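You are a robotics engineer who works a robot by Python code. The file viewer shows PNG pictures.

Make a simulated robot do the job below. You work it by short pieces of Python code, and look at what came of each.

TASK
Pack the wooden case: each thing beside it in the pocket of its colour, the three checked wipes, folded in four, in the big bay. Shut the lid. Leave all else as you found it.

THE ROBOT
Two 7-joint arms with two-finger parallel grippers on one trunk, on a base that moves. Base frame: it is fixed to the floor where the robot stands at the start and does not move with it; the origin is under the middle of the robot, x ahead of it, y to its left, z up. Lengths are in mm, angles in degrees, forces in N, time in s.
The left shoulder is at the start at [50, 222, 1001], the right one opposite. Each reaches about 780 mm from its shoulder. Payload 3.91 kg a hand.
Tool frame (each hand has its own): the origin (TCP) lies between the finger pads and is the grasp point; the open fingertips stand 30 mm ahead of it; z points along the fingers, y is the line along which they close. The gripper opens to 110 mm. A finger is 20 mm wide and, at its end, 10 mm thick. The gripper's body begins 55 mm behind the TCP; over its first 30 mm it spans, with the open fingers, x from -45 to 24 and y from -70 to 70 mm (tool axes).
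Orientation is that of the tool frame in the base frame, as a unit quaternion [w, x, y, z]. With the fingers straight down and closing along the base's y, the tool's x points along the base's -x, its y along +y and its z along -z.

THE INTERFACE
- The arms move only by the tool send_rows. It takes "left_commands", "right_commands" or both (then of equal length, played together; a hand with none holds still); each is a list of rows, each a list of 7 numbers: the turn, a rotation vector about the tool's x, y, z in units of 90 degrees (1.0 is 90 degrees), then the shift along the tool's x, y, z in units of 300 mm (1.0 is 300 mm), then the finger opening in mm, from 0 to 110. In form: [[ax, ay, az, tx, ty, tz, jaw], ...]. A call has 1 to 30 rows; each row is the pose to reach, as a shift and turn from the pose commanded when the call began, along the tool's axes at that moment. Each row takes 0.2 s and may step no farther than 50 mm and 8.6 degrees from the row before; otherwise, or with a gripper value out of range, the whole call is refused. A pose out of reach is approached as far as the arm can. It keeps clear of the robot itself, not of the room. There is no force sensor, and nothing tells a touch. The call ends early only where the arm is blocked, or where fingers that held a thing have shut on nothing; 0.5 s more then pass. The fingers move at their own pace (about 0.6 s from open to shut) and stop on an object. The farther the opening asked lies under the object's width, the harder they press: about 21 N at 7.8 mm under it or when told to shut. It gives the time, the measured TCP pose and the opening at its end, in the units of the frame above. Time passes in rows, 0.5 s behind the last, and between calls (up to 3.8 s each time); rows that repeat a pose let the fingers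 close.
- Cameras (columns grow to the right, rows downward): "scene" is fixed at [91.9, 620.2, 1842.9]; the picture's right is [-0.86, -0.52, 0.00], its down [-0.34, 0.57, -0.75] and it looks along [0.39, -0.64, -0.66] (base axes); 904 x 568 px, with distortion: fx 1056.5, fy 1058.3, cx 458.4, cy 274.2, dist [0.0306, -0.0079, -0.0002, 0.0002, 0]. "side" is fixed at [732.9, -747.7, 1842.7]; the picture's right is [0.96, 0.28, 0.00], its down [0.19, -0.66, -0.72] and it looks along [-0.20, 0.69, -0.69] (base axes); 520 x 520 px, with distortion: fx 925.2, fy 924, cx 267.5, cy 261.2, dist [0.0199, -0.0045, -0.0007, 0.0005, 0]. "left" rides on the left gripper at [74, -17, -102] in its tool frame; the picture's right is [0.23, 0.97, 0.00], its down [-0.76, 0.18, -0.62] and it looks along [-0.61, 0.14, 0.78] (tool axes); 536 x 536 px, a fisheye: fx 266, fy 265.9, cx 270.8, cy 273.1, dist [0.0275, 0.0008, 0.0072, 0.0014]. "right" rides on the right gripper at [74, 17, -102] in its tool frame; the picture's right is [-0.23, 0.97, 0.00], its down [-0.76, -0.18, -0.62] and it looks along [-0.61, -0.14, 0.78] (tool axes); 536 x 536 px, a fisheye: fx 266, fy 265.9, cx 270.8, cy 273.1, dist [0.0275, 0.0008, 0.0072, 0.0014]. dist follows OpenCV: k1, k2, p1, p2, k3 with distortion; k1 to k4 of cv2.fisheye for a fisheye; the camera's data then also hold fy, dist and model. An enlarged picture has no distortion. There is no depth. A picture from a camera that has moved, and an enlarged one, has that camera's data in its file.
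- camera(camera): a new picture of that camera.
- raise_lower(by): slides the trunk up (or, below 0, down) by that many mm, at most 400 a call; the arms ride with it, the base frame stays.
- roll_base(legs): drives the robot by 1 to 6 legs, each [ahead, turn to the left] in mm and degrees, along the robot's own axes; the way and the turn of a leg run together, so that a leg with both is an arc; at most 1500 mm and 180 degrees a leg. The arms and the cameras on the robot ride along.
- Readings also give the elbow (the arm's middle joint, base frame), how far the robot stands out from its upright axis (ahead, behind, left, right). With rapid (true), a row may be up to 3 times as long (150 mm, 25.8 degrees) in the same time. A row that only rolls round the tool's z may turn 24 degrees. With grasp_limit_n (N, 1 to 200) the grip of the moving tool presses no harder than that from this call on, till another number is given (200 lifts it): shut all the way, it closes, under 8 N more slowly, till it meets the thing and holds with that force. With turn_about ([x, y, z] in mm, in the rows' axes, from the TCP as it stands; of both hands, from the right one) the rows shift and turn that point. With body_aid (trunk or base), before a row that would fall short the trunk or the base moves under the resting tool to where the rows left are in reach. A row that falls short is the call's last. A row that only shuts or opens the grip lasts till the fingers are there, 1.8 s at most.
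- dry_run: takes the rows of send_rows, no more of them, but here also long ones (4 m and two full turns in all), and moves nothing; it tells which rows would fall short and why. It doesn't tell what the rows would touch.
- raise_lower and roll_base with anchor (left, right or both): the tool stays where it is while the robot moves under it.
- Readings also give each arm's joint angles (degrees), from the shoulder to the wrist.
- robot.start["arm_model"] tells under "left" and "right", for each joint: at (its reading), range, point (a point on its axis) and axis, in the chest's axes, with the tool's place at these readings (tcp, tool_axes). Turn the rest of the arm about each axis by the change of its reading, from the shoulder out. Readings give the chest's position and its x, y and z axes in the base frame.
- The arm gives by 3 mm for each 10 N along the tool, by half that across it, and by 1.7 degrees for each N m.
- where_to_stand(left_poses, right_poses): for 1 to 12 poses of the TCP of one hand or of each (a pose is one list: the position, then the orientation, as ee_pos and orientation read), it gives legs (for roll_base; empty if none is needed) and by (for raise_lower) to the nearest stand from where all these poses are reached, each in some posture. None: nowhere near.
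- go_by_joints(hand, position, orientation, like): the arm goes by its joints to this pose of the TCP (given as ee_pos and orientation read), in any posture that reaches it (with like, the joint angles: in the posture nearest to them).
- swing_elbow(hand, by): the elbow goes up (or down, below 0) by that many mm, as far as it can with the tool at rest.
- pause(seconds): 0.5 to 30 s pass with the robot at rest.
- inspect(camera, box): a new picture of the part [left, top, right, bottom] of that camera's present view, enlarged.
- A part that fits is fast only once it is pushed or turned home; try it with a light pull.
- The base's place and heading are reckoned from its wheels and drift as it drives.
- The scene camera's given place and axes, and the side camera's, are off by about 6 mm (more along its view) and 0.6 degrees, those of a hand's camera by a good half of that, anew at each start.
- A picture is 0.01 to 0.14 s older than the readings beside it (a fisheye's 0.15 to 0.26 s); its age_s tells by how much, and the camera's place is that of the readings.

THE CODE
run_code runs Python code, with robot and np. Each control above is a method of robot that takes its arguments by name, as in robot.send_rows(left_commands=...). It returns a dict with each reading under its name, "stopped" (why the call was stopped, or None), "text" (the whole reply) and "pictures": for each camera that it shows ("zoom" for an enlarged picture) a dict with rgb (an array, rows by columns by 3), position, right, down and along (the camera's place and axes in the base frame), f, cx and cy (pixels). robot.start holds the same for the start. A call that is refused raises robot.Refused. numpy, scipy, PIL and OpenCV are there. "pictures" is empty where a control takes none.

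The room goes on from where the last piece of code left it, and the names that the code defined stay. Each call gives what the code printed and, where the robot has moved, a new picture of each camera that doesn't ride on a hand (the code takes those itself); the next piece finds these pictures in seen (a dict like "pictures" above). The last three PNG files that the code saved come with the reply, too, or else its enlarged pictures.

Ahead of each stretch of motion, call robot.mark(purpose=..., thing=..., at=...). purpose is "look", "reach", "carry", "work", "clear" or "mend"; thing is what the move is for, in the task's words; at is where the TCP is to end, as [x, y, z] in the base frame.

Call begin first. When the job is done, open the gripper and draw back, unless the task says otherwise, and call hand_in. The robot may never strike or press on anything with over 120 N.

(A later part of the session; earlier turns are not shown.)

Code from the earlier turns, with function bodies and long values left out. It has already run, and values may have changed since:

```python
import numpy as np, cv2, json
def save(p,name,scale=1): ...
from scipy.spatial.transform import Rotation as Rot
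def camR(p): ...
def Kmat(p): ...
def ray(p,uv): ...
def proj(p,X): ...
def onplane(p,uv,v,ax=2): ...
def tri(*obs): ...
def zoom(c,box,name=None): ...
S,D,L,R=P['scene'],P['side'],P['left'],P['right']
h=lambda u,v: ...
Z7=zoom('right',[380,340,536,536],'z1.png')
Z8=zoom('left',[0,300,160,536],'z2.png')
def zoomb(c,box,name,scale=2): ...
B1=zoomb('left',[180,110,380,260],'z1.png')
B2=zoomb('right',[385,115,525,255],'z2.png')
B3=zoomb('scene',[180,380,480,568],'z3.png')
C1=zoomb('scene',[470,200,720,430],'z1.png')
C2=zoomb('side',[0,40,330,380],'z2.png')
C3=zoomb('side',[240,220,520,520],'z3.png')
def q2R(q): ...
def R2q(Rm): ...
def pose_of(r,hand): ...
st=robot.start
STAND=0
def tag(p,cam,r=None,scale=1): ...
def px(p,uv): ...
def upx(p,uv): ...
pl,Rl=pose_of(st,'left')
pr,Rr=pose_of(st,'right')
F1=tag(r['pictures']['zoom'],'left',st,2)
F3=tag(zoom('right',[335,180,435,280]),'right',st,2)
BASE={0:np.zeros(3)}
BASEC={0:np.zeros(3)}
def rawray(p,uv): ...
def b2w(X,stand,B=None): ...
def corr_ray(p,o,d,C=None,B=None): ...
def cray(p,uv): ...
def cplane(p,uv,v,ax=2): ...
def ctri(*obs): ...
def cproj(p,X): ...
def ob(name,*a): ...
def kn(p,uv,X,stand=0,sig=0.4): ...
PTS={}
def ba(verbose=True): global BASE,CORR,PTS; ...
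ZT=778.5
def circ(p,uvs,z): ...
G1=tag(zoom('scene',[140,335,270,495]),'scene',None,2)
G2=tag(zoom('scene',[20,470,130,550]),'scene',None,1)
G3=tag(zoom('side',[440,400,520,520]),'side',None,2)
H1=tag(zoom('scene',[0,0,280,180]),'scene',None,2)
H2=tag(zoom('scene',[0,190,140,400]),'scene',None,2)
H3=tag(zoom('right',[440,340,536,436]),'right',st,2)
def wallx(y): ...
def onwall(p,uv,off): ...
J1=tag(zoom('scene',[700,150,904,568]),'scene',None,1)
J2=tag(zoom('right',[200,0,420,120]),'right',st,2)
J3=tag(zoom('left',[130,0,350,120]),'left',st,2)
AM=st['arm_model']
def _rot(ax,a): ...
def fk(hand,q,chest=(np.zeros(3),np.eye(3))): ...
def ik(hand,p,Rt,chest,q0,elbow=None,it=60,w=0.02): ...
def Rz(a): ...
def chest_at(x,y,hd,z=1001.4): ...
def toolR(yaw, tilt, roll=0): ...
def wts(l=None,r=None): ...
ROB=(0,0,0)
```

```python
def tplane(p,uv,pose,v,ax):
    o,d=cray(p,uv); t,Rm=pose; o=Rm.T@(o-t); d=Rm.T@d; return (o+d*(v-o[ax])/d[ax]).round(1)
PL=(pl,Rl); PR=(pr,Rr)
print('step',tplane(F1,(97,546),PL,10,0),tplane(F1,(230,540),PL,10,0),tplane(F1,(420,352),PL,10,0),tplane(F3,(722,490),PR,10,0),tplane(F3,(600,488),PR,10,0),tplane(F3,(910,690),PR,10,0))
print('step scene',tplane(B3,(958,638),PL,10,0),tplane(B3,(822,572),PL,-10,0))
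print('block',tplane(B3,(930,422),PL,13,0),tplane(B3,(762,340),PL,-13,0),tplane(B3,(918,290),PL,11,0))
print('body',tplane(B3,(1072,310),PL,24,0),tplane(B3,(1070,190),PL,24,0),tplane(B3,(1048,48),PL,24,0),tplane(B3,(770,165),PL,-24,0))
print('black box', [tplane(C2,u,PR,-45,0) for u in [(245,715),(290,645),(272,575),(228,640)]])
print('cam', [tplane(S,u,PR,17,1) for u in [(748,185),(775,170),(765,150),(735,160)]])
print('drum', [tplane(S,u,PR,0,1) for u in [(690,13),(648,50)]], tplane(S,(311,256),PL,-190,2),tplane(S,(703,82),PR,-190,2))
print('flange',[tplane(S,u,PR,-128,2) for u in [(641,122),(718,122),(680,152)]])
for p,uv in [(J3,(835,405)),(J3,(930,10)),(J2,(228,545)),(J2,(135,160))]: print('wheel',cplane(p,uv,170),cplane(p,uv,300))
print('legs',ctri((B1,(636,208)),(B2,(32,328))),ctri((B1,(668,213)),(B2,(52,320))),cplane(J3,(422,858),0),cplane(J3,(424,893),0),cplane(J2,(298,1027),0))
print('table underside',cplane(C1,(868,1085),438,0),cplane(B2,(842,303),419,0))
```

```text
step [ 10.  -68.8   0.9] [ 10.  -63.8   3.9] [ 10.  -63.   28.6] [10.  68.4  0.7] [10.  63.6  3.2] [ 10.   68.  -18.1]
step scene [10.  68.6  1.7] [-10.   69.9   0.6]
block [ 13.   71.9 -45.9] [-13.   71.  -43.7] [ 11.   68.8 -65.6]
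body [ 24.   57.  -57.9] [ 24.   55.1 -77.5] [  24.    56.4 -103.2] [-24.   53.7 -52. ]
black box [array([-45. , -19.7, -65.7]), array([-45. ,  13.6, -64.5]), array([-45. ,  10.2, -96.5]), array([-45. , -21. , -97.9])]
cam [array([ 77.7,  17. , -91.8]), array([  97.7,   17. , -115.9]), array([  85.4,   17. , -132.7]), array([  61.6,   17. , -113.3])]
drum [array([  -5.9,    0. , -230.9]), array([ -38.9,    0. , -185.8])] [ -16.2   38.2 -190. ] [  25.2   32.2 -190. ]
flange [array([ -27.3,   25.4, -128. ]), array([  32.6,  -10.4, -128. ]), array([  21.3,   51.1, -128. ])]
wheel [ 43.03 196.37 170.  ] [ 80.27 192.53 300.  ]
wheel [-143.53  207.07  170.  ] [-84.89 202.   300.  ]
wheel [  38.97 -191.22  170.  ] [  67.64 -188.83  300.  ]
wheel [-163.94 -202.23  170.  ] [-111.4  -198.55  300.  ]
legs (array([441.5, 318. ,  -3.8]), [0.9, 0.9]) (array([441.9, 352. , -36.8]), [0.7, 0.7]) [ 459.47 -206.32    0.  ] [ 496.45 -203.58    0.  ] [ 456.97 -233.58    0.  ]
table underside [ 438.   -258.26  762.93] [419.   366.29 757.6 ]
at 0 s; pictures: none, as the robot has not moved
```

```python
def boxpts(lo,hi,step=8):
    g=[np.linspace(l,h_,max(2,int(np.ceil((h_-l)/step))+1)) for l,h_ in zip(lo,hi)]
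    X=np.stack(np.meshgrid(*g,indexing='ij'),-1).reshape(-1,3)
    m=np.zeros(len(X),bool)
    for i in range(3): m|=np.isclose(X[:,i],lo[i])|np.isclose(X[:,i],hi[i])
    return X[m]
from functools import lru_cache
@lru_cache(None)
def handpts(hand,jaw):
    s=-1 if hand=='left' else 1; j=jaw/2; parts={}
    f=[boxpts((-10,j,2),(10,j+10,30),4),boxpts((-10,j,-44),(10,j+14.5,2),5),boxpts((-13,j,-66),(13,j+17,-44),8)]
    f=np.vstack(f); parts['fing']=np.vstack([f,f*[1,-1,1]])
    parts['body']=np.vstack([boxpts((-25,-58,-116),(25,58,-54),10),boxpts((-45,-22,-100),(-24,22,-62),10)])
    parts['cam']=np.vstack([boxpts((60,s*17-20,-135),(100,s*17+20,-90),10),boxpts((35,s*12-10,-150),(70,s*12+10,-115),10)])
    return parts
YAW=1.8
def obox(c,half,yaw=YAW,Rm=None): return ('b',np.array(c,float),np.array(half,float),Rz(yaw) if Rm is None else Rm)
def ocyl(c,r,z0,z1): return ('c',np.array([c[0],c[1],(z0+z1)/2]),r,(z1-z0)/2)
CO=np.array([603.3,-84.0,0])  # case centre
def cs(u,v,z): return CO+Rz(YAW)@[u,v,0]+[0,0,z]
print([ (n,(Rz(YAW).T@(PTS[n]-CO)).round(1)) for n in ['rimFR','rimBR','rimFL','rimBL','rimFRi','rimBRi','rimFLi','foamBL','hL1','hR1','tabFL','tabFR']])
RL=Rz(YAW)@_rot([0,1,0],np.radians(9.4))
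ENV={'table':obox(cs(105,138,768.5),(276,315,10)),'table2':obox(cs(150,-560,765),(235,380,10)),
 'wall':obox(cs(389+50,0,1200),(50,1500,1200)),
 'cF':obox(cs(-104,0,816.5),(3,160,38)),'cB':obox(cs(104,0,816.5),(3,160,38)),'cL':obox(cs(0,157,816.5),(107,3,38)),'cR':obox(cs(0,-157,816.5),(107,3,38)),
 'foam':obox(cs(0,-91,805),(101,63.5,26.5)),'div':obox(cs(0,-25,808),(101,2.5,29)),'cfloor':obox(cs(0,0,781.5),(107,160,3)),
 'lidP':obox(cs(148,0,959.5),(3,160,107),Rm=RL),'lidL':obox(cs(139.5,157,961),(12,3,107),Rm=RL),'lidR':obox(cs(139.5,-157,961),(12,3,107),Rm=RL),
 'lidT':obox(cs(156.5,0,1064),(12,160,3),Rm=RL),'lidB':obox(cs(122,0,859),(12,160,3),Rm=RL),'latch':obox(cs(163,0,1076),(3,25,9),Rm=RL),
 'railU':obox(cs(314,140,1340),(10,300,10)),'railL':obox(cs(314,140,1140),(10,300,10)),
 'brk1':obox(cs(340,-146,1140),(50,8,20)),'brk2':obox(cs(340,442,1140),(50,8,20)),'brk3':obox(cs(340,-146,1340),(50,8,20)),'brk4':obox(cs(340,442,1340),(50,8,20)),
 'teal':obox(cs(312,300,1089),(22,122,64)),'greyw':obox(cs(312,283,1280),(22,122,73)),'orange':obox(cs(312,12,1290),(22,122,64)),
 'black':ocyl((509.5,231.5),14,ZT,826.7),'brown':ocyl((572.5,128.2),14,ZT,826.7),'green':ocyl((891.7,219.9),22.2,ZT,822),'blue':ocyl((938,-25),14,ZT,826),'yellow':ocyl((828,-69),16.5,ZT,823),
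 'red':obox((773.6,44.5,793.5),(25.8,29,15),10),'grey':obox((879,48,792.5),(21.5,10,14),36.5)}
def sdf(o,X):
    if o[0]=='b':
        q=np.abs((X-o[1])@o[3])-o[2]
    else:
        d=X-o[1]; q=np.stack([np.hypot(d[:,0],d[:,1])-o[2],np.abs(d[:,2])-o[3]],1)
    return np.linalg.norm(np.maximum(q,0),axis=1)+np.minimum(q.max(1),0)
def clear(hand,p,Rm,jaw,pts=None,skip=(),n=3,env=None):
    env=env or ENV
    parts={k:(v@Rm.T+p,0) for k,v in handpts(hand,round(jaw)).items()}
    parts['flange']=(np.array([p+Rm[:,2]*z for z in (-135,-160)]),40)
    parts['drum']=(np.array([p-Rm[:,2]*190]),56)
    if pts is not None:
        parts['fore']=(np.linspace(pts[5],pts[3],12),44); parts['upper']=(np.linspace(pts[3],pts[1],10),52)
    out=[]
    for k,(X,r) in parts.items():
        for nme,o in env.items():
            if nme in skip: continue
            out.append((round(float(sdf(o,X).min()-r),1),k,nme))
    out.sort(); return out[:n]
def grasp(c,Rm,ahead=30): return np.array(c,float)-Rm[:,2]*ahead   # c = centre of the fingertips' end
PK={'black':(675.3,-211.9),'blue':(674.0,-170.9),'brown':(672.9,-130.0),'yellow':(617.1,-205.8),'green':(615.0,-143.8),'red':(546.2,-154.1),'grey':(547.6,-213.9)}
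def test(hand,name,p,Rm,jaw,chest,q0,elb,skip=()):
    q,e,pts=ik(hand,p,Rm,chest,q0,elb)
    print(name,'err %.1f'%e,q.round(0),'elb',pts[3].round(0),'d %.0f'%np.linalg.norm(pts[5]-pts[1]),clear(hand,p,Rm,jaw,pts,skip))
    return q
ch=chest_at(235,110,-25)
sh=fk('left',st['left_joint angles'],ch)[2][1]; print(sh)
for roll in (180,0):
  print('roll',roll)
  for name,c,yaw,tilt,jaw in [('grey',(879,48,797),-53.5,45,55),('yellow',(828,-69,810),-88,50,50),('blue',(938,-25,812),-62,50,45),('red',(773.6,44.5,799),-80,48,66),('green',(891.7,219.9,808),-40,35,60)]:
    Rm=toolR(yaw,tilt,roll); p=grasp(c,Rm,24)
    for elb in ([100,300,-200],[100,300,100]):
        test('left',name,p,Rm,jaw,ch,[60,40,-30,70,0,0,0],sh+elb,skip=(name,))
```

```text
[('rimFR', array([-107. , -159.7,  855. ])), ('rimBR', array([ 106.1, -160.2,  855. ])), ('rimFL', array([-107.2,  159.2,  855.6])), ('rimBL', array([106.6, 159.6, 855. ])), ('rimFRi', array([-101.9, -154. ,  855.8])), ('rimBRi', array([ 101.6, -154.6,  854.8])), ('rimFLi', array([-101.1,  153.8,  855.2])), ('foamBL', array([ 98.8, -27.2, 833.9])), ('hL1', array([108.9, 120.4, 856.3])), ('hR1', array([ 109.1, -120.4,  856.8])), ('tabFL', array([-169.5,  458.4,  777.4])), ('tabFR', array([-170.5, -167.8,  778.7]))]
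[ 374.22  290.25 1001.4 ]
roll 180
grey err 0.0 [  50.   44.  -41.   92. -121.   63.    3.] elb [622. 392. 870.] d 435 [(7.2, 'fing', 'table'), (26.0, 'body', 'red'), (27.0, 'fing', 'red')]
grey err 0.0 [ 102.   51. -117.   92.  -97.   28.   20.] elb [ 647.  406. 1034.] d 435 [(7.2, 'fing', 'table'), (26.0, 'body', 'red'), (27.0, 'fing', 'red')]
yellow err 0.0 [ 62.  31. -51.  74. -93.  62. -36.] elb [649. 317. 888.] d 492 [(19.0, 'drum', 'lidL'), (19.4, 'drum', 'lidP'), (20.0, 'fing', 'table')]
yellow err 0.0 [  96.   36. -111.   74.  -42.   34.  -51.] elb [ 669.  329. 1020.] d 492 [(19.0, 'drum', 'lidL'), (19.4, 'drum', 'lidP'), (20.0, 'fing', 'table')]
blue err 0.0 [  67.   32.  -55.   64. -104.   52.  -18.] elb [656. 319. 909.] d 518 [(18.6, 'fing', 'wall'), (19.9, 'body', 'wall'), (22.0, 'fing', 'table')]
blue err 0.0 [  95.   35. -110.   64.  -61.   28.  -23.] elb [ 670.  326. 1015.] d 518 [(18.6, 'fing', 'wall'), (19.9, 'body', 'wall'), (22.0, 'fing', 'table')]
red err 0.0 [  39.   50.  -33.  105. -101.   64.  -21.] elb [594. 430. 856.] d 387 [(-3.0, 'body', 'lidL'), (-0.1, 'fing', 'lidP'), (0.0, 'body', 'lidP')]
red err 0.0 [ 107.   59. -123.  105.  -64.   24.  -28.] elb [ 626.  445. 1039.] d 387 [(-3.0, 'body', 'lidL'), (-0.1, 'fing', 'lidP'), (0.0, 'body', 'lidP')]
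green err 0.0 [  38.   57.  -20.   95. -116.   78.    1.] elb [584. 463. 880.] d 424 [(18.8, 'fing', 'table'), (29.4, 'cam', 'teal'), (37.5, 'drum', 'teal')]
green err 0.0 [ 124.   67. -137.   95.  -84.   39.   10.] elb [ 592.  486. 1060.] d 424 [(18.8, 'fing', 'table'), (29.4, 'cam', 'teal'), (37.5, 'drum', 'teal')]
roll 0
grey err 0.0 [ 50.  44. -41.  92.  59. -63.   3.] elb [622. 392. 870.] d 435 [(7.2, 'fing', 'table'), (26.0, 'body', 'red'), (27.0, 'fing', 'red')]
grey err 0.0 [ 102.   51. -117.   92.   83.  -28.   20.] elb [ 647.  406. 1034.] d 435 [(7.2, 'fing', 'table'), (26.0, 'body', 'red'), (27.0, 'fing', 'red')]
yellow err 0.0 [ 62.  31. -51.  74.  87. -62. -36.] elb [649. 317. 887.] d 492 [(4.4, 'cam', 'red'), (19.0, 'drum', 'lidL'), (19.4, 'drum', 'lidP')]
yellow err 0.0 [  96.   36. -111.   74.  138.  -34.  -51.] elb [ 669.  329. 1020.] d 492 [(4.4, 'cam', 'red'), (19.0, 'drum', 'lidL'), (19.4, 'drum', 'lidP')]
blue err 0.0 [ 63.  29. -45.  64.  70. -56. -20.] elb [651. 309. 891.] d 518 [(18.6, 'fing', 'wall'), (19.9, 'body', 'wall'), (22.0, 'fing', 'table')]
blue err 0.0 [  95.   35. -110.   64.  119.  -28.  -23.] elb [ 670.  326. 1015.] d 518 [(18.6, 'fing', 'wall'), (19.9, 'body', 'wall'), (22.0, 'fing', 'table')]
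red err 0.0 [ 39.  50. -33. 105.  79. -64. -21.] elb [594. 431. 856.] d 387 [(-3.0, 'body', 'lidL'), (-0.1, 'fing', 'lidP'), (0.0, 'body', 'lidP')]
red err 0.0 [ 107.   59. -123.  105.  115.  -24.  -28.] elb [ 626.  445. 1039.] d 387 [(-3.0, 'body', 'lidL'), (-0.1, 'fing', 'lidP'), (0.0, 'body', 'lidP')]
green err 0.0 [ 38.  57. -20.  95.  64. -78.   1.] elb [584. 464. 880.] d 424 [(18.8, 'fing', 'table'), (37.5, 'drum', 'teal'), (49.6, 'fore', 'teal')]
green err 0.0 [ 124.   67. -137.   95.   96.  -39.   10.] elb [ 592.  486. 1060.] d 424 [(18.8, 'fing', 'table'), (37.5, 'drum', 'teal'), (49.6, 'fore', 'teal')]
at 0 s; pictures: none, as the robot has not moved
```

```python
ch=chest_at(228,85,-25); sh=fk('left',st['left_joint angles'],ch)[2][1]; shr=fk('right',st['right_joint angles'],ch)[2][1]; print(sh,shr)
DZ=41.5
PLAN={'blue':((938,-25,814),-62,48,44,-65),'yellow':((828,-69,811),-88,50,48,-85),'grey':((879,48,799),-53.5,42,58,-88.2),'red':((772.2,52.4,801),-80,53,66,-88.2),'green':((891.7,219.9,810),-45,35,60,-75)}
for name,(c,yaw,tilt,jaw,pyaw) in PLAN.items():
    Rm=toolR(yaw,tilt,180); Rp=toolR(pyaw,tilt,180); ah=30 if name=='red' else 27
    o=ENV[name][1]; off=Rz(pyaw-yaw)@(np.array(c)-o); cp=np.array([PK[name][0]+off[0],PK[name][1]+off[1],c[2]+DZ])
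    w={'blue':28,'yellow':33,'grey':43,'red':51.6,'green':44.3}[name]
    for elb in ([100,300,-200],[100,300,100]):
        test('left',name,grasp(c,Rm,ah),Rm,jaw,ch,[60,40,-30,70,-90,40,0],sh+elb,skip=(name,))
        test('left','   place',grasp(cp,Rp,ah),Rp,w+5,ch,[60,40,-30,70,-90,40,0],sh+elb,skip=(name,))
for name,c in [('black',(509.5,231.5,812)),('brown',(572.5,128.2,812))]:
  for roll in (0,180):
    Rm=toolR(55,20,roll); Rp=toolR(62,20,roll); cp=np.array([*PK[name],c[2]+DZ])
    for elb in ([100,-300,-200],[100,-300,100]):
        test('right',name+str(roll),grasp(c,Rm,29),Rm,44,ch,[90,30,-90,80,-60,70,-100 if roll==0 else 60],shr+elb,skip=(name,))
        test('right','   place',grasp(cp,Rp,29),Rp,34,ch,[90,30,-90,80,-60,70,-100 if roll==0 else 60],shr+elb,skip=(name,))
ch0=chest_at(0,0,0)
Rt=Rz(25)@toolR(-62,48,180); pt=Rz(25)@(np.array([760,200,950])-[228,85,0])
q1,e,pts=ik('left',pt,Rt,ch0,[80,45,-80,90,-100,45,0],np.array([250,450,1000])); print(pt,q1,e,pts[3])
for s in np.linspace(0,1,11):
    q=np.array(st['left_joint angles'])*(1-s)+q1*s; t,Rm,pts,_=fk('left',q,ch0); print(t.round(0),Rm[:,2],clear('left',t,Rm,110,pts,n=1))
```

```text
[ 367.22  265.25 1001.4 ] [ 179.41 -137.51 1001.4 ]
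blue err 0.0 [  67.   35.  -53.   64. -103.   56.  -20.] elb [649. 306. 912.] d 518 [(14.3, 'drum', 'teal'), (19.8, 'body', 'wall'), (20.0, 'fing', 'wall')]
   place err 0.0 [  60.   19.  -55.  108. -139.   78.   30.] elb [631. 229. 866.] d 376 [(7.1, 'fing', 'cB'), (14.2, 'fing', 'lidB'), (14.6, 'fing', 'foam')]
blue err 0.0 [  96.   38. -111.   64.  -58.   31.  -26.] elb [ 661.  315. 1021.] d 518 [(14.3, 'drum', 'teal'), (19.8, 'body', 'wall'), (20.0, 'fing', 'wall')]
   place err 0.0 [ 108.   24. -110.  108. -123.   42.   65.] elb [ 654.  248. 1080.] d 376 [(7.1, 'fing', 'cB'), (14.2, 'fing', 'lidB'), (14.6, 'fing', 'foam')]
yellow err 0.0 [ 60.  35. -49.  75. -91.  63. -38.] elb [639. 311. 888.] d 488 [(18.9, 'drum', 'lidL'), (19.3, 'drum', 'lidP'), (21.6, 'body', 'lidP')]
   place err 0.0 [  59.   16.  -56.  106. -127.   70.   13.] elb [626. 216. 861.] d 386 [(11.4, 'fing', 'foam'), (21.8, 'fing', 'cR'), (26.0, 'fore', 'cL')]
yellow err 0.0 [  97.   40. -112.   75.  -40.   36.  -55.] elb [ 659.  324. 1023.] d 488 [(18.9, 'drum', 'lidL'), (19.3, 'drum', 'lidP'), (21.6, 'body', 'lidP')]
   place err 0.0 [ 106.   21. -110.  106. -112.   29.   43.] elb [ 655.  232. 1073.] d 386 [(11.4, 'fing', 'foam'), (21.8, 'fing', 'cR'), (38.2, 'body', 'div')]
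grey err 0.0 [  51.   46.  -39.   91. -117.   67.    0.] elb [615. 376. 877.] d 439 [(11.6, 'fing', 'table'), (27.7, 'fing', 'red'), (34.0, 'body', 'red')]
   place err 0.0 [  58.    6.  -58.  108. -131.   83.   18.] elb [609. 170. 854.] d 377 [(-2.0, 'upper', 'brown'), (0.1, 'fing', 'foam'), (2.7, 'fing', 'cF')]
grey err 0.0 [ 105.   53. -119.   91.  -89.   32.   11.] elb [ 634.  392. 1041.] d 439 [(11.6, 'fing', 'table'), (27.7, 'fing', 'red'), (34.0, 'body', 'red')]
   place err 0.0 [ 109.   12. -109.  108. -107.   36.   46.] elb [ 641.  187. 1092.] d 377 [(0.1, 'fing', 'foam'), (2.7, 'fing', 'cF'), (16.5, 'fing', 'cR')]
red err 0.0 [ 29.  54. -23. 106. -93.  61. -30.] elb [562. 436. 853.] d 383 [(11.4, 'fing', 'lidL'), (11.4, 'fing', 'lidP'), (11.8, 'fing', 'lidB')]
   place err 0.0 [  49.   23.  -55.  128. -132.   73.   19.] elb [608. 267. 825.] d 294 [(-5.2, 'upper', 'table'), (-1.3, 'fing', 'cF'), (2.8, 'fore', 'table')]
red err 0.0 [ 112.   66. -131.  106.  -44.   22.  -52.] elb [ 597.  451. 1040.] d 383 [(11.4, 'fing', 'lidL'), (11.4, 'fing', 'lidP'), (11.8, 'fing', 'lidB')]
   place err 0.0 [ 105.   30. -111.  128. -137.   33.   64.] elb [ 659.  277. 1064.] d 294 [(-1.3, 'fing', 'cF'), (3.0, 'fing', 'foam'), (14.1, 'fing', 'div')]
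green err 0.0 [  36.   59.  -16.   91. -111.   78.  -10.] elb [573. 447. 884.] d 439 [(23.3, 'fing', 'table'), (24.9, 'cam', 'teal'), (29.9, 'drum', 'teal')]
   place err 0.0 [  64.   17.  -56.  112. -125.   91.   27.] elb [637. 219. 883.] d 361 [(11.8, 'fing', 'foam'), (18.8, 'fing', 'div'), (46.1, 'upper', 'black')]
green err 0.0 [ 128.   69. -142.   91.  -72.   40.   -9.] elb [ 576.  469. 1062.] d 439 [(23.3, 'fing', 'table'), (24.9, 'cam', 'teal'), (29.9, 'drum', 'teal')]
   place err 0.0 [ 114.   23. -111.  112.  -98.   45.   46.] elb [ 645.  247. 1109.] d 361 [(11.8, 'fing', 'foam'), (18.8, 'fing', 'div'), (55.3, 'fing', 'cB')]
black0 err 41.4 [  68.  -23.  -78.   97. -121.   97. -145.] elb [ 461. -121.  906.] d 420 [(10.4, 'upper', 'cF'), (18.4, 'fore', 'cF'), (28.5, 'upper', 'div')]
   place err 162.7 [  77.   24.  -57.   76.  -96.   98. -172.] elb [ 382. -350.  951.] d 485 [(1.4, 'fing', 'cR'), (5.0, 'fing', 'cB'), (8.5, 'body', 'lidR')]
black0 err 18.7 [ 108.  -23.  -95.   96.  -89.   61. -136.] elb [ 466. -123. 1082.] d 421 [(29.1, 'fing', 'table'), (66.5, 'fing', 'brown'), (67.2, 'body', 'brown')]
   place err 166.4 [  93.   29.  -84.   76.  -76.   83. -172.] elb [ 369. -368. 1018.] d 485 [(1.4, 'fing', 'cR'), (5.0, 'fing', 'cB'), (8.5, 'body', 'lidR')]
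black180 err 41.3 [  68.  -23.  -78.   97. -121.   97.   35.] elb [ 461. -121.  905.] d 420 [(10.4, 'upper', 'cF'), (18.4, 'fore', 'cF'), (28.5, 'upper', 'div')]
   place err 0.0 [  72.   20.  -46.   76. -105.  105.  -40.] elb [ 391. -333.  924.] d 485 [(1.4, 'fing', 'cR'), (5.0, 'fing', 'cB'), (8.5, 'body', 'lidR')]
black180 err 18.7 [108. -23. -95.  96. -89.  61.  44.] elb [ 466. -123. 1082.] d 421 [(29.1, 'fing', 'table'), (66.5, 'fing', 'brown'), (67.2, 'body', 'brown')]
   place err 0.0 [ 108.   28. -108.   76.  -59.   70.  -45.] elb [ 364. -359. 1078.] d 485 [(1.4, 'fing', 'cR'), (5.0, 'fing', 'cB'), (8.5, 'body', 'lidR')]
brown0 err 0.0 [  67.  -11.  -70.  100. -117.   97. -160.] elb [ 455. -184.  897.] d 406 [(9.5, 'upper', 'cF'), (10.0, 'fing', 'cL'), (17.5, 'fore', 'cF')]
   place err 119.2 [  79.   19.  -62.   83.  -95.   94. -172.] elb [ 404. -329.  954.] d 466 [(4.8, 'fing', 'cB'), (13.4, 'fing', 'lidB'), (17.1, 'fing', 'div')]
brown0 err 0.0 [ 106.   -7.  -99.  100.  -86.   59. -152.] elb [ 459. -207. 1077.] d 406 [(10.0, 'fing', 'cL'), (26.9, 'body', 'cL'), (29.1, 'fing', 'table')]
   place err 121.6 [  93.   23.  -83.   83.  -79.   80. -172.] elb [ 393. -345. 1018.] d 466 [(4.8, 'fing', 'cB'), (13.4, 'fing', 'lidB'), (17.1, 'fing', 'div')]
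brown180 err 0.0 [  67.  -11.  -70.  100. -117.   97.   20.] elb [ 455. -185.  897.] d 406 [(9.5, 'upper', 'cF'), (10.0, 'fing', 'cL'), (17.5, 'fore', 'cF')]
   place err 0.0 [  72.   15.  -51.   83. -104.  102.  -27.] elb [ 410. -311.  924.] d 466 [(4.8, 'fing', 'cB'), (13.4, 'fing', 'lidB'), (17.1, 'fing', 'div')]
brown180 err 0.0 [106.  -7. -99. 100. -86.  59.  28.] elb [ 459. -207. 1077.] d 406 [(10.0, 'fing', 'cL'), (26.9, 'body', 'cL'), (29.1, 'fing', 'table')]
   place err 0.0 [ 107.   22. -104.   83.  -63.   67.  -31.] elb [ 387. -337. 1081.] d 466 [(4.8, 'fing', 'cB'), (13.4, 'fing', 'lidB'), (17.1, 'fing', 'div')]
[433.55 329.06 950.  ] [ 164.1    92.56 -147.    116.91  -75.39   59.1   -11.6 ] 0.05617096552276172 [ 65.45 520.03 994.45]
[ 441.  180. 1201.] [-0.  0. -1.] [(311.7, 'fing', 'lidT')]
[ 504.  273. 1198.] [ 0.32  0.21 -0.92] [(269.2, 'fing', 'lidT')]
[ 549.  362. 1217.] [ 0.58  0.42 -0.7 ] [(295.8, 'fing', 'teal')]
[ 578.  424. 1249.] [ 0.77  0.52 -0.38] [(263.1, 'fing', 'brk2')]
[ 591.  447. 1277.] [ 0.89  0.45 -0.06] [(256.3, 'fing', 'brk2')]
[ 591.  432. 1285.] [0.96 0.22 0.18] [(256.0, 'fing', 'brk2')]
[ 577.  391. 1262.] [ 0.96 -0.1   0.25] [(260.8, 'fing', 'brk2')]
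[ 549.  345. 1204.] [ 0.9  -0.41  0.15] [(278.8, 'fing', 'brk2')]
[ 510.  312. 1122.] [ 0.79 -0.6  -0.1 ] [(264.0, 'fing', 'black')]
[ 469.  306. 1031.] [ 0.68 -0.62 -0.4 ] [(187.2, 'fing', 'black')]
[434. 329. 950.] [ 0.59 -0.45 -0.67] [(133.0, 'fing', 'black')]
at 0 s; pictures: none, as the robot has not moved
```

```python
from scipy.spatial.transform import Slerp
from scipy.ndimage import gaussian_filter1d
LAST=dict(st)
def upd(r):
    global LAST
    for k,v in r.items():
        if k not in('pictures',): LAST[k]=v
    if r.get('stopped'): print('STOPPED:',r['stopped'])
    return r
def w2b(X,Rm=None):
    b=BASE[STAND]; c=BASEC[STAND]; Rr_=Rz(b[2]); Xb=Rr_.T@(np.array(X,float)-c-[b[0],b[1],0])+c
    return Xb if Rm is None else (Xb,Rr_.T@Rm)
def cur(hand):
    p,Rm=pose_of(LAST,hand); pw,Rr_=b2w(p,STAND); return pw,Rr_@Rm
def chest_now():
    p,Rr_=b2w(LAST['chest position'],STAND); return p,Rr_@np.array(LAST['chest axes']).T
JAW={'left':110.,'right':110.}
def status(hand):
    p,Rm=cur(hand); z=Rm[:,2]
    print(hand,'p',p.round(1),'tip',(p+30*z).round(1),'z',z.round(3),'y',Rm[:,1].round(3),'grip',LAST[hand+'_grip_width'],'q',LAST[hand+'_joint angles'],'elb',LAST[hand+'_elbow'],'chest',LAST['chest position'],'t',LAST['time'])
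def densify(start,wps,T=None,sm=0.16):
    # wps: (p,R,jaw,speed mm/s); returns poses each 0.2 s
    ps=[start[0]];Rs=[start[1]];js=[start[2]];ts=[0.]
    for i,w in enumerate(wps):
        p,Rm,j=np.array(w[0],float),w[1],w[2]; v=w[3] if len(w)>3 else 210
        d=np.linalg.norm(p-ps[-1]); a=np.degrees(Rot.from_matrix(Rs[-1].T@Rm).magnitude())
        dt=max(d/v,a/38,0.05) if T is None else T[i]
        ps.append(p);Rs.append(Rm);js.append(j);ts.append(ts[-1]+dt)
    ts=np.array(ts); pad=2*sm; n=int(np.ceil((ts[-1]+pad*1.5)/0.2)); tt=np.arange(-100,n*10+101)*0.02
    tc=np.clip(tt-pad*0.5,0,ts[-1])
    Pp=np.stack([np.interp(tc,ts,np.array(ps)[:,k]) for k in range(3)],1); Jj=np.interp(tc,ts,js)
    Q=Slerp(ts,Rot.from_matrix(np.array(Rs)))(tc).as_quat()
    for i in range(1,len(Q)):
        if Q[i]@Q[i-1]<0: Q[i]*=-1
    if sm>0: Pp=gaussian_filter1d(Pp,sm/0.02,axis=0,mode='nearest'); Q=gaussian_filter1d(Q,sm/0.02,axis=0,mode='nearest')
    out=[(Pp[100+10*k],Rot.from_quat(Q[100+10*k]).as_matrix(),float(Jj[100+10*k])) for k in range(1,n+1)]
    out[-1]=(ps[-1],Rs[-1],float(js[-1])); return out,np.diff(ts)
def torows(start,poses):
    p0,R0=start[0],start[1]
    return [[float(x) for x in np.r_[Rot.from_matrix(R0.T@Rm).as_rotvec()/(np.pi/2),R0.T@(p-p0)/300,np.clip(j,0,110)]] for p,Rm,j in poses]
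def plan(left=None,right=None,sm=0.16,starts=None):
    W={k:v for k,v in (('left',left),('right',right)) if v}; out={}
    S0={k:(starts[k] if starts and k in starts else cur(k)+(JAW[k],)) for k in W}
    T=None
    if len(W)==2 and len(left)==len(right): T=np.maximum(densify(S0['left'],left)[1],densify(S0['right'],right)[1])
    for k in W: out[k]=densify(S0[k],W[k],T,sm)[0]
    n=max(len(v) for v in out.values())
    for k in out: out[k]+= [out[k][-1]]*(n-len(out[k]))
    return S0,out
def check(pl_,skip=(),every=1,show=False,q0=None):
    S0,out=pl_; ch=chest_now()
    for k,poses in out.items():
        q=np.array(q0[k] if q0 else LAST[k+'_joint angles']); worst=[]
        for i,(p,Rm,j) in enumerate(poses):
            q,e,pts=ik(k,p,Rm,ch,q); c=clear(k,p,Rm,j,pts,skip,n=1)[0]; worst.append((c,i))
            if show or e>1: print(k,i,p.round(0),q.round(0),'e%.1f'%e,pts[3].round(0),c)
        print(k,len(poses),'rows; worst',sorted(worst)[:3],'end q',q.round(0))
def run(pl_,dry=False,**kw):
    S0,out=pl_; n=len(next(iter(out.values()))); S0=dict(S0); r=None
    nch=int(np.ceil(n/30)); sz=int(np.ceil(n/nch))
    for a in range(0,n,sz):
        cmd={k+'_commands':torows(S0[k],v[a:a+sz]) for k,v in out.items()}
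        if dry: r=robot.dry_run(**cmd); print(r['text']); return r
        r=upd(robot.send_rows(**cmd,**kw))
        for k,v in out.items(): S0[k]=v[a:a+sz][-1]; JAW[k]=S0[k][2]
        if r.get('stopped'): print(r['text']); break
    for k,v in out.items():
        p,Rm=cur(k); print(k,'err',(p-v[-1][0]).round(1),'deg',np.degrees(Rot.from_matrix(Rm@v[-1][1].T).as_rotvec()).round(1)); status(k)
    return r
def grip(hand,j,n=1,**kw):
    hs=[hand] if isinstance(hand,str) else hand
    r=upd(robot.send_rows(**{k+'_commands':[[0,0,0,0,0,0,float(j)]]*n for k in hs},**kw))
    for k in hs: JAW[k]=j; status(k)
    return r
def shot(cam,box=None,name=None,scale=2):
    p=robot.camera(camera=cam)['pictures'][cam] if box is None else zoom(cam,box)
    tag(p,cam,LAST,scale)
    if name: save(p,name,scale)
    return p
def look(cam,X,half,name=None,scale=2):
    p=shot(cam,scale=1); uv=cproj(p,X); H,W=p['rgb'].shape[:2]; hw=half*W/H
    u=np.clip(uv[0],hw,W-hw); v=np.clip(uv[1],half,H-half)
    return shot(cam,[int(round(u-hw)),int(round(v-half)),int(round(u+hw)),int(round(v+half))],name,scale)
def mark(purpose,thing,at): robot.mark(purpose=purpose,thing=thing,at=[round(float(x),1) for x in w2b(at)])
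Rg=toolR(-45,35,180); pg=grasp((509.5,231.5,811),Rg,27); ppre=pg-Rg[:,2]*55+[0,0,15]
q1,e,pts=ik('left',ppre,Rg,ch0,[80,45,-80,90,-100,45,0],np.array([220,440,1000])); print(ppre,q1,e,pts[3])
for s in np.linspace(0,1,8):
    q=np.array(st['left_joint angles'])*(1-s)+q1*s; t,Rm,pts,_=fk('left',q,ch0); print(t.round(0),Rm[:,2],clear('left',t,Rm,110,pts,n=1))
```

```text
[476.24 264.76 893.17] [ 75.72  70.42 -63.73 109.12 -85.77  68.9   -7.76] 0.0045048458436856825 [165.22 496.63 981.28]
[ 441.  180. 1201.] [-0.  0. -1.] [(311.7, 'fing', 'lidT')]
[ 566.  233. 1137.] [ 0.4   0.18 -0.9 ] [(187.2, 'fing', 'lidL')]
[ 663.  254. 1122.] [ 0.79  0.19 -0.58] [(133.5, 'fing', 'lidT')]
[ 701.  227. 1142.] [ 0.99 -0.05 -0.15] [(102.9, 'fing', 'lidT')]
[ 667.  175. 1150.] [ 0.88 -0.46  0.15] [(81.4, 'fing', 'lidT')]
[ 588.  138. 1100.] [ 0.6  -0.8   0.08] [(114.3, 'fing', 'lidL')]
[517. 159. 993.] [ 0.41 -0.84 -0.36] [(115.7, 'fing', 'brown')]
[476. 265. 893.] [ 0.41 -0.41 -0.82] [(63.9, 'fing', 'black')]
at 0 s; pictures: none, as the robot has not moved
```

```python
q1,e,pts=ik('left',ppre,Rg,ch0,[110,65,-110,109,-70,45,5],np.array([200,480,1080])); print(q1,e,pts[3])
m=min(clear('left',*fk('left',np.array(st['left_joint angles'])*(1-s)+q1*s,ch0)[:2],110,n=1)[0][0] for s in np.linspace(0,1,15)); print(m)
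if m>50:
    mark('reach','black bottle',ppre)
    r=upd(robot.go_by_joints(hand='left',position=list(map(float,ppre)),orientation=list(map(float,R2q(Rg))),like=list(map(float,q1))))
    print(r['text']); status('left')
    K0=shot('left',None,'l.png')
    K1=look('left',(509.5,231.5,810),60,'z1.png')
    print(cproj(K1,(509.5,231.5,826.7)))
```

```text
[ 133.36   66.95 -133.43  109.1   -68.34   48.38  -13.25] 0.0021737397499333403 [ 153.86  490.4  1080.59]
63.9
time: 6.6
left_ee_pos: [476.1, 264.6, 892.5]
left_orientation: [0.114, 0.881, -0.365, 0.28]
left_grip_width: 110.0
left_joint angles: [129.8, 68.3, -128.9, 109.3, -70.4, 49.8, -12.4]
left_elbow: [154.0, 493.0, 1071.0]
right_ee_pos: [355.9, -189.1, 1175.4]
right_orientation: [0.0, -0.001, 1.0, 0.0]
right_grip_width: 110.0
right_joint angles: [163.1, 27.9, -128.7, 79.2, -32.3, 108.8, -141.4]
right_elbow: [140.0, -348.0, 1257.0]
trunk travel left (down, up): [-243.0, 239.0]
robot x, y, heading: [-1.9, 3.5, 0.0]
stands out: [540.0, 290.0, 560.0, 420.0]
chest position: [-0.0, -0.0, 1001.4]
chest axes: [[1.0, 0.0, 0.0], [0.0, 1.0, 0.0], [0.0, 0.0, 1.0]]
left p [476.1 264.6 892.5] tip [488.4 252.5 868. ] z [ 0.41 -0.41 -0.82] y [-0.71 -0.71 -0.  ] grip 110.0 q [129.8, 68.3, -128.9, 109.3, -70.4, 49.8, -12.4] elb [154.0, 493.0, 1071.0] chest [-0.0, -0.0, 1001.4] t 6.6
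[555.7  541.48]
at 7 s; pictures: scene, side, l.png, z1.png
```

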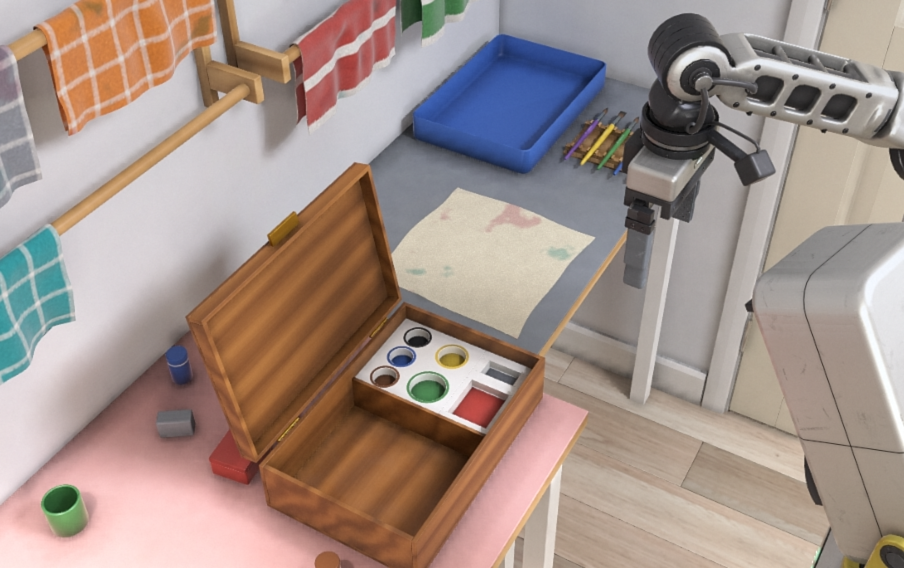

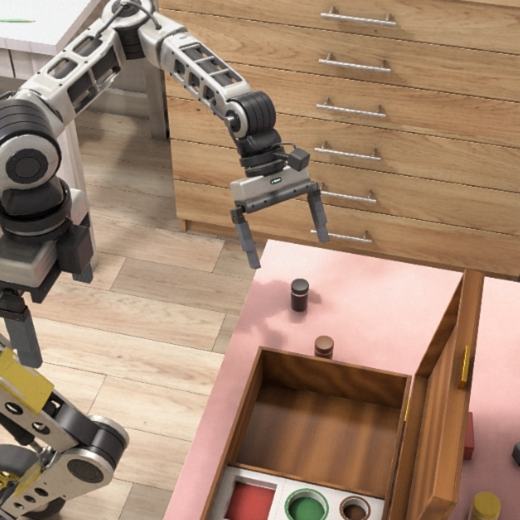

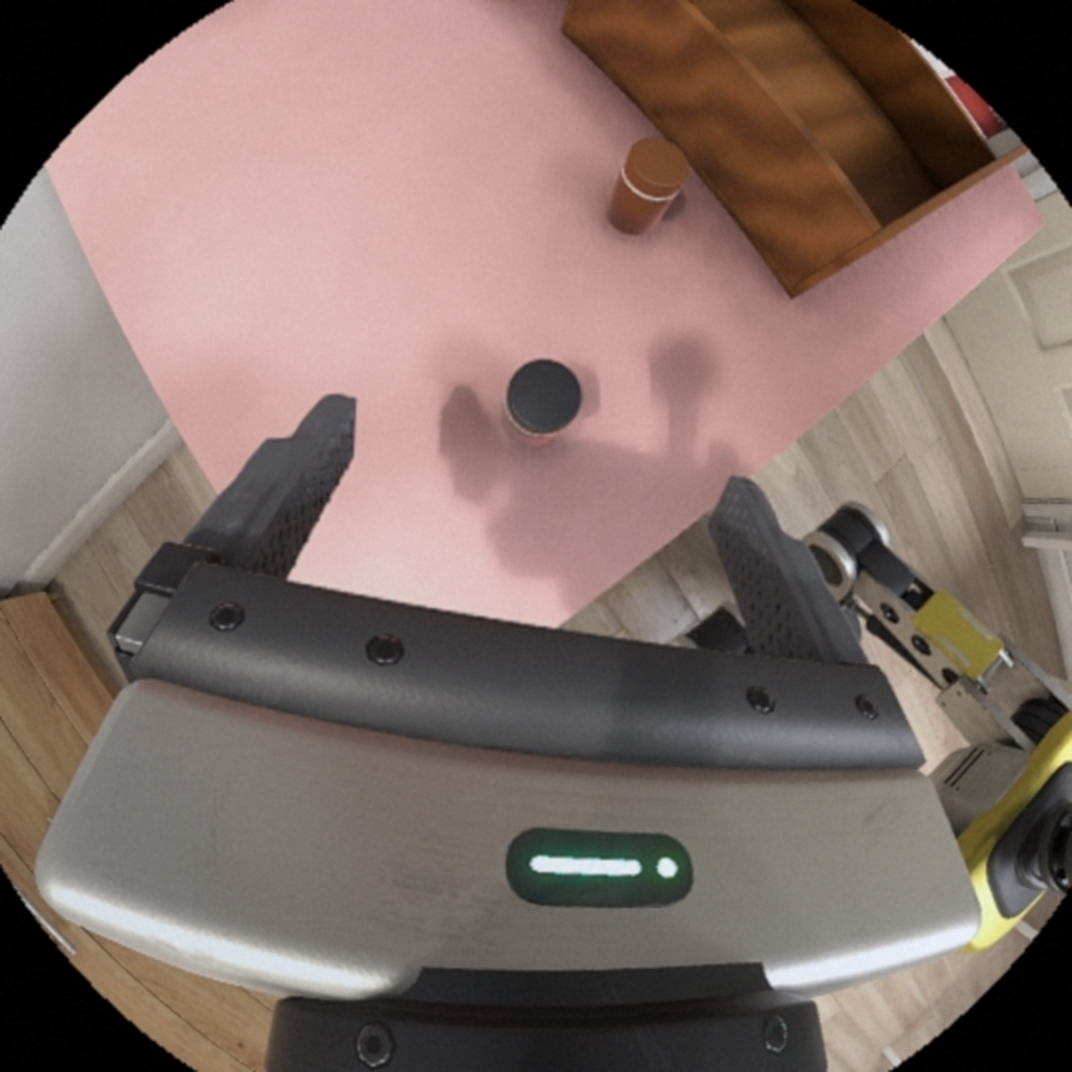

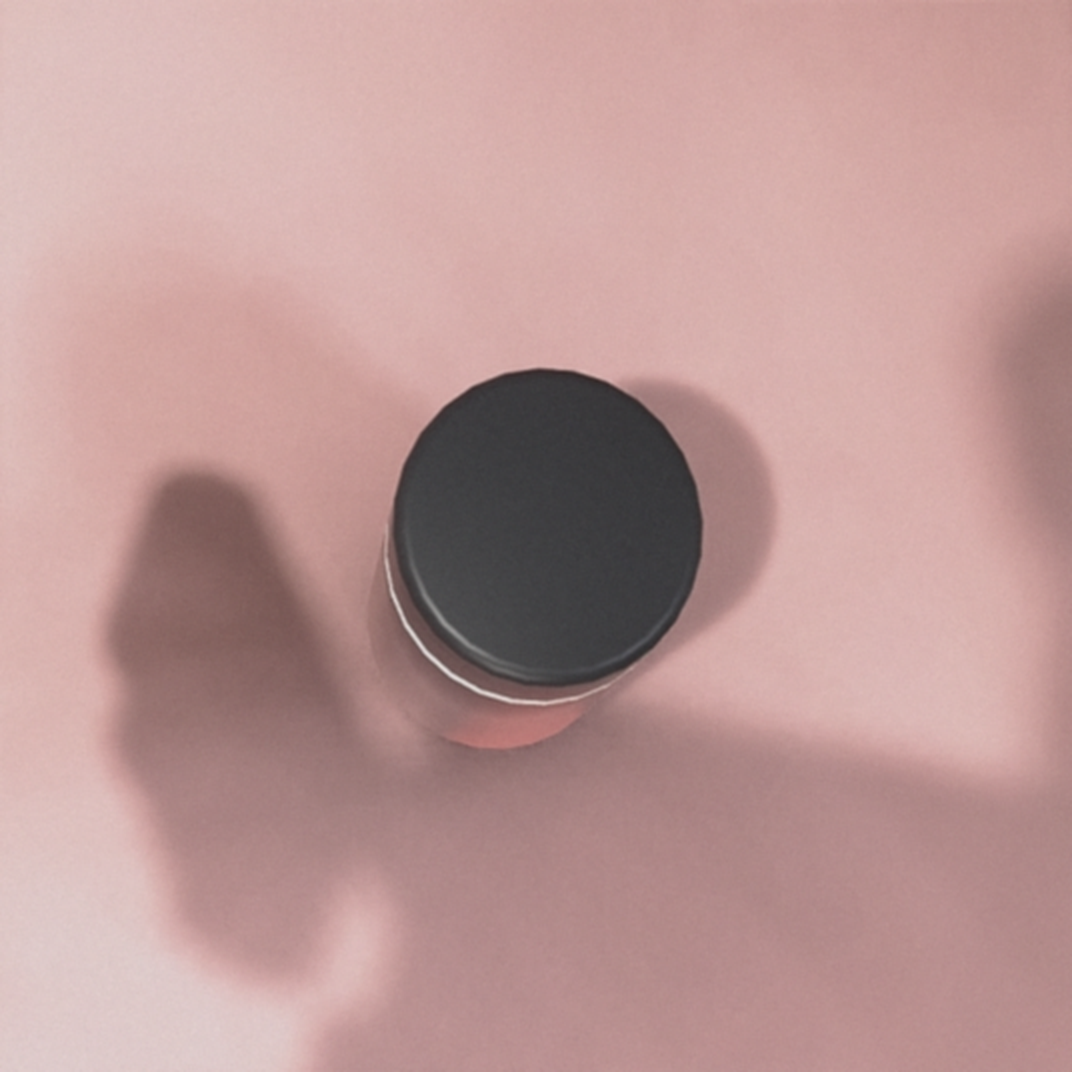

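```python
K2=shot('left',[290,10,470,190],'z1.png')
K3=shot('scene',[340,290,560,440],'z2.png')
K4=shot('left',[376,230,536,480],'z3.png')
```

```text
at 7 s; pictures: z1.png, z2.png, z3.png
```

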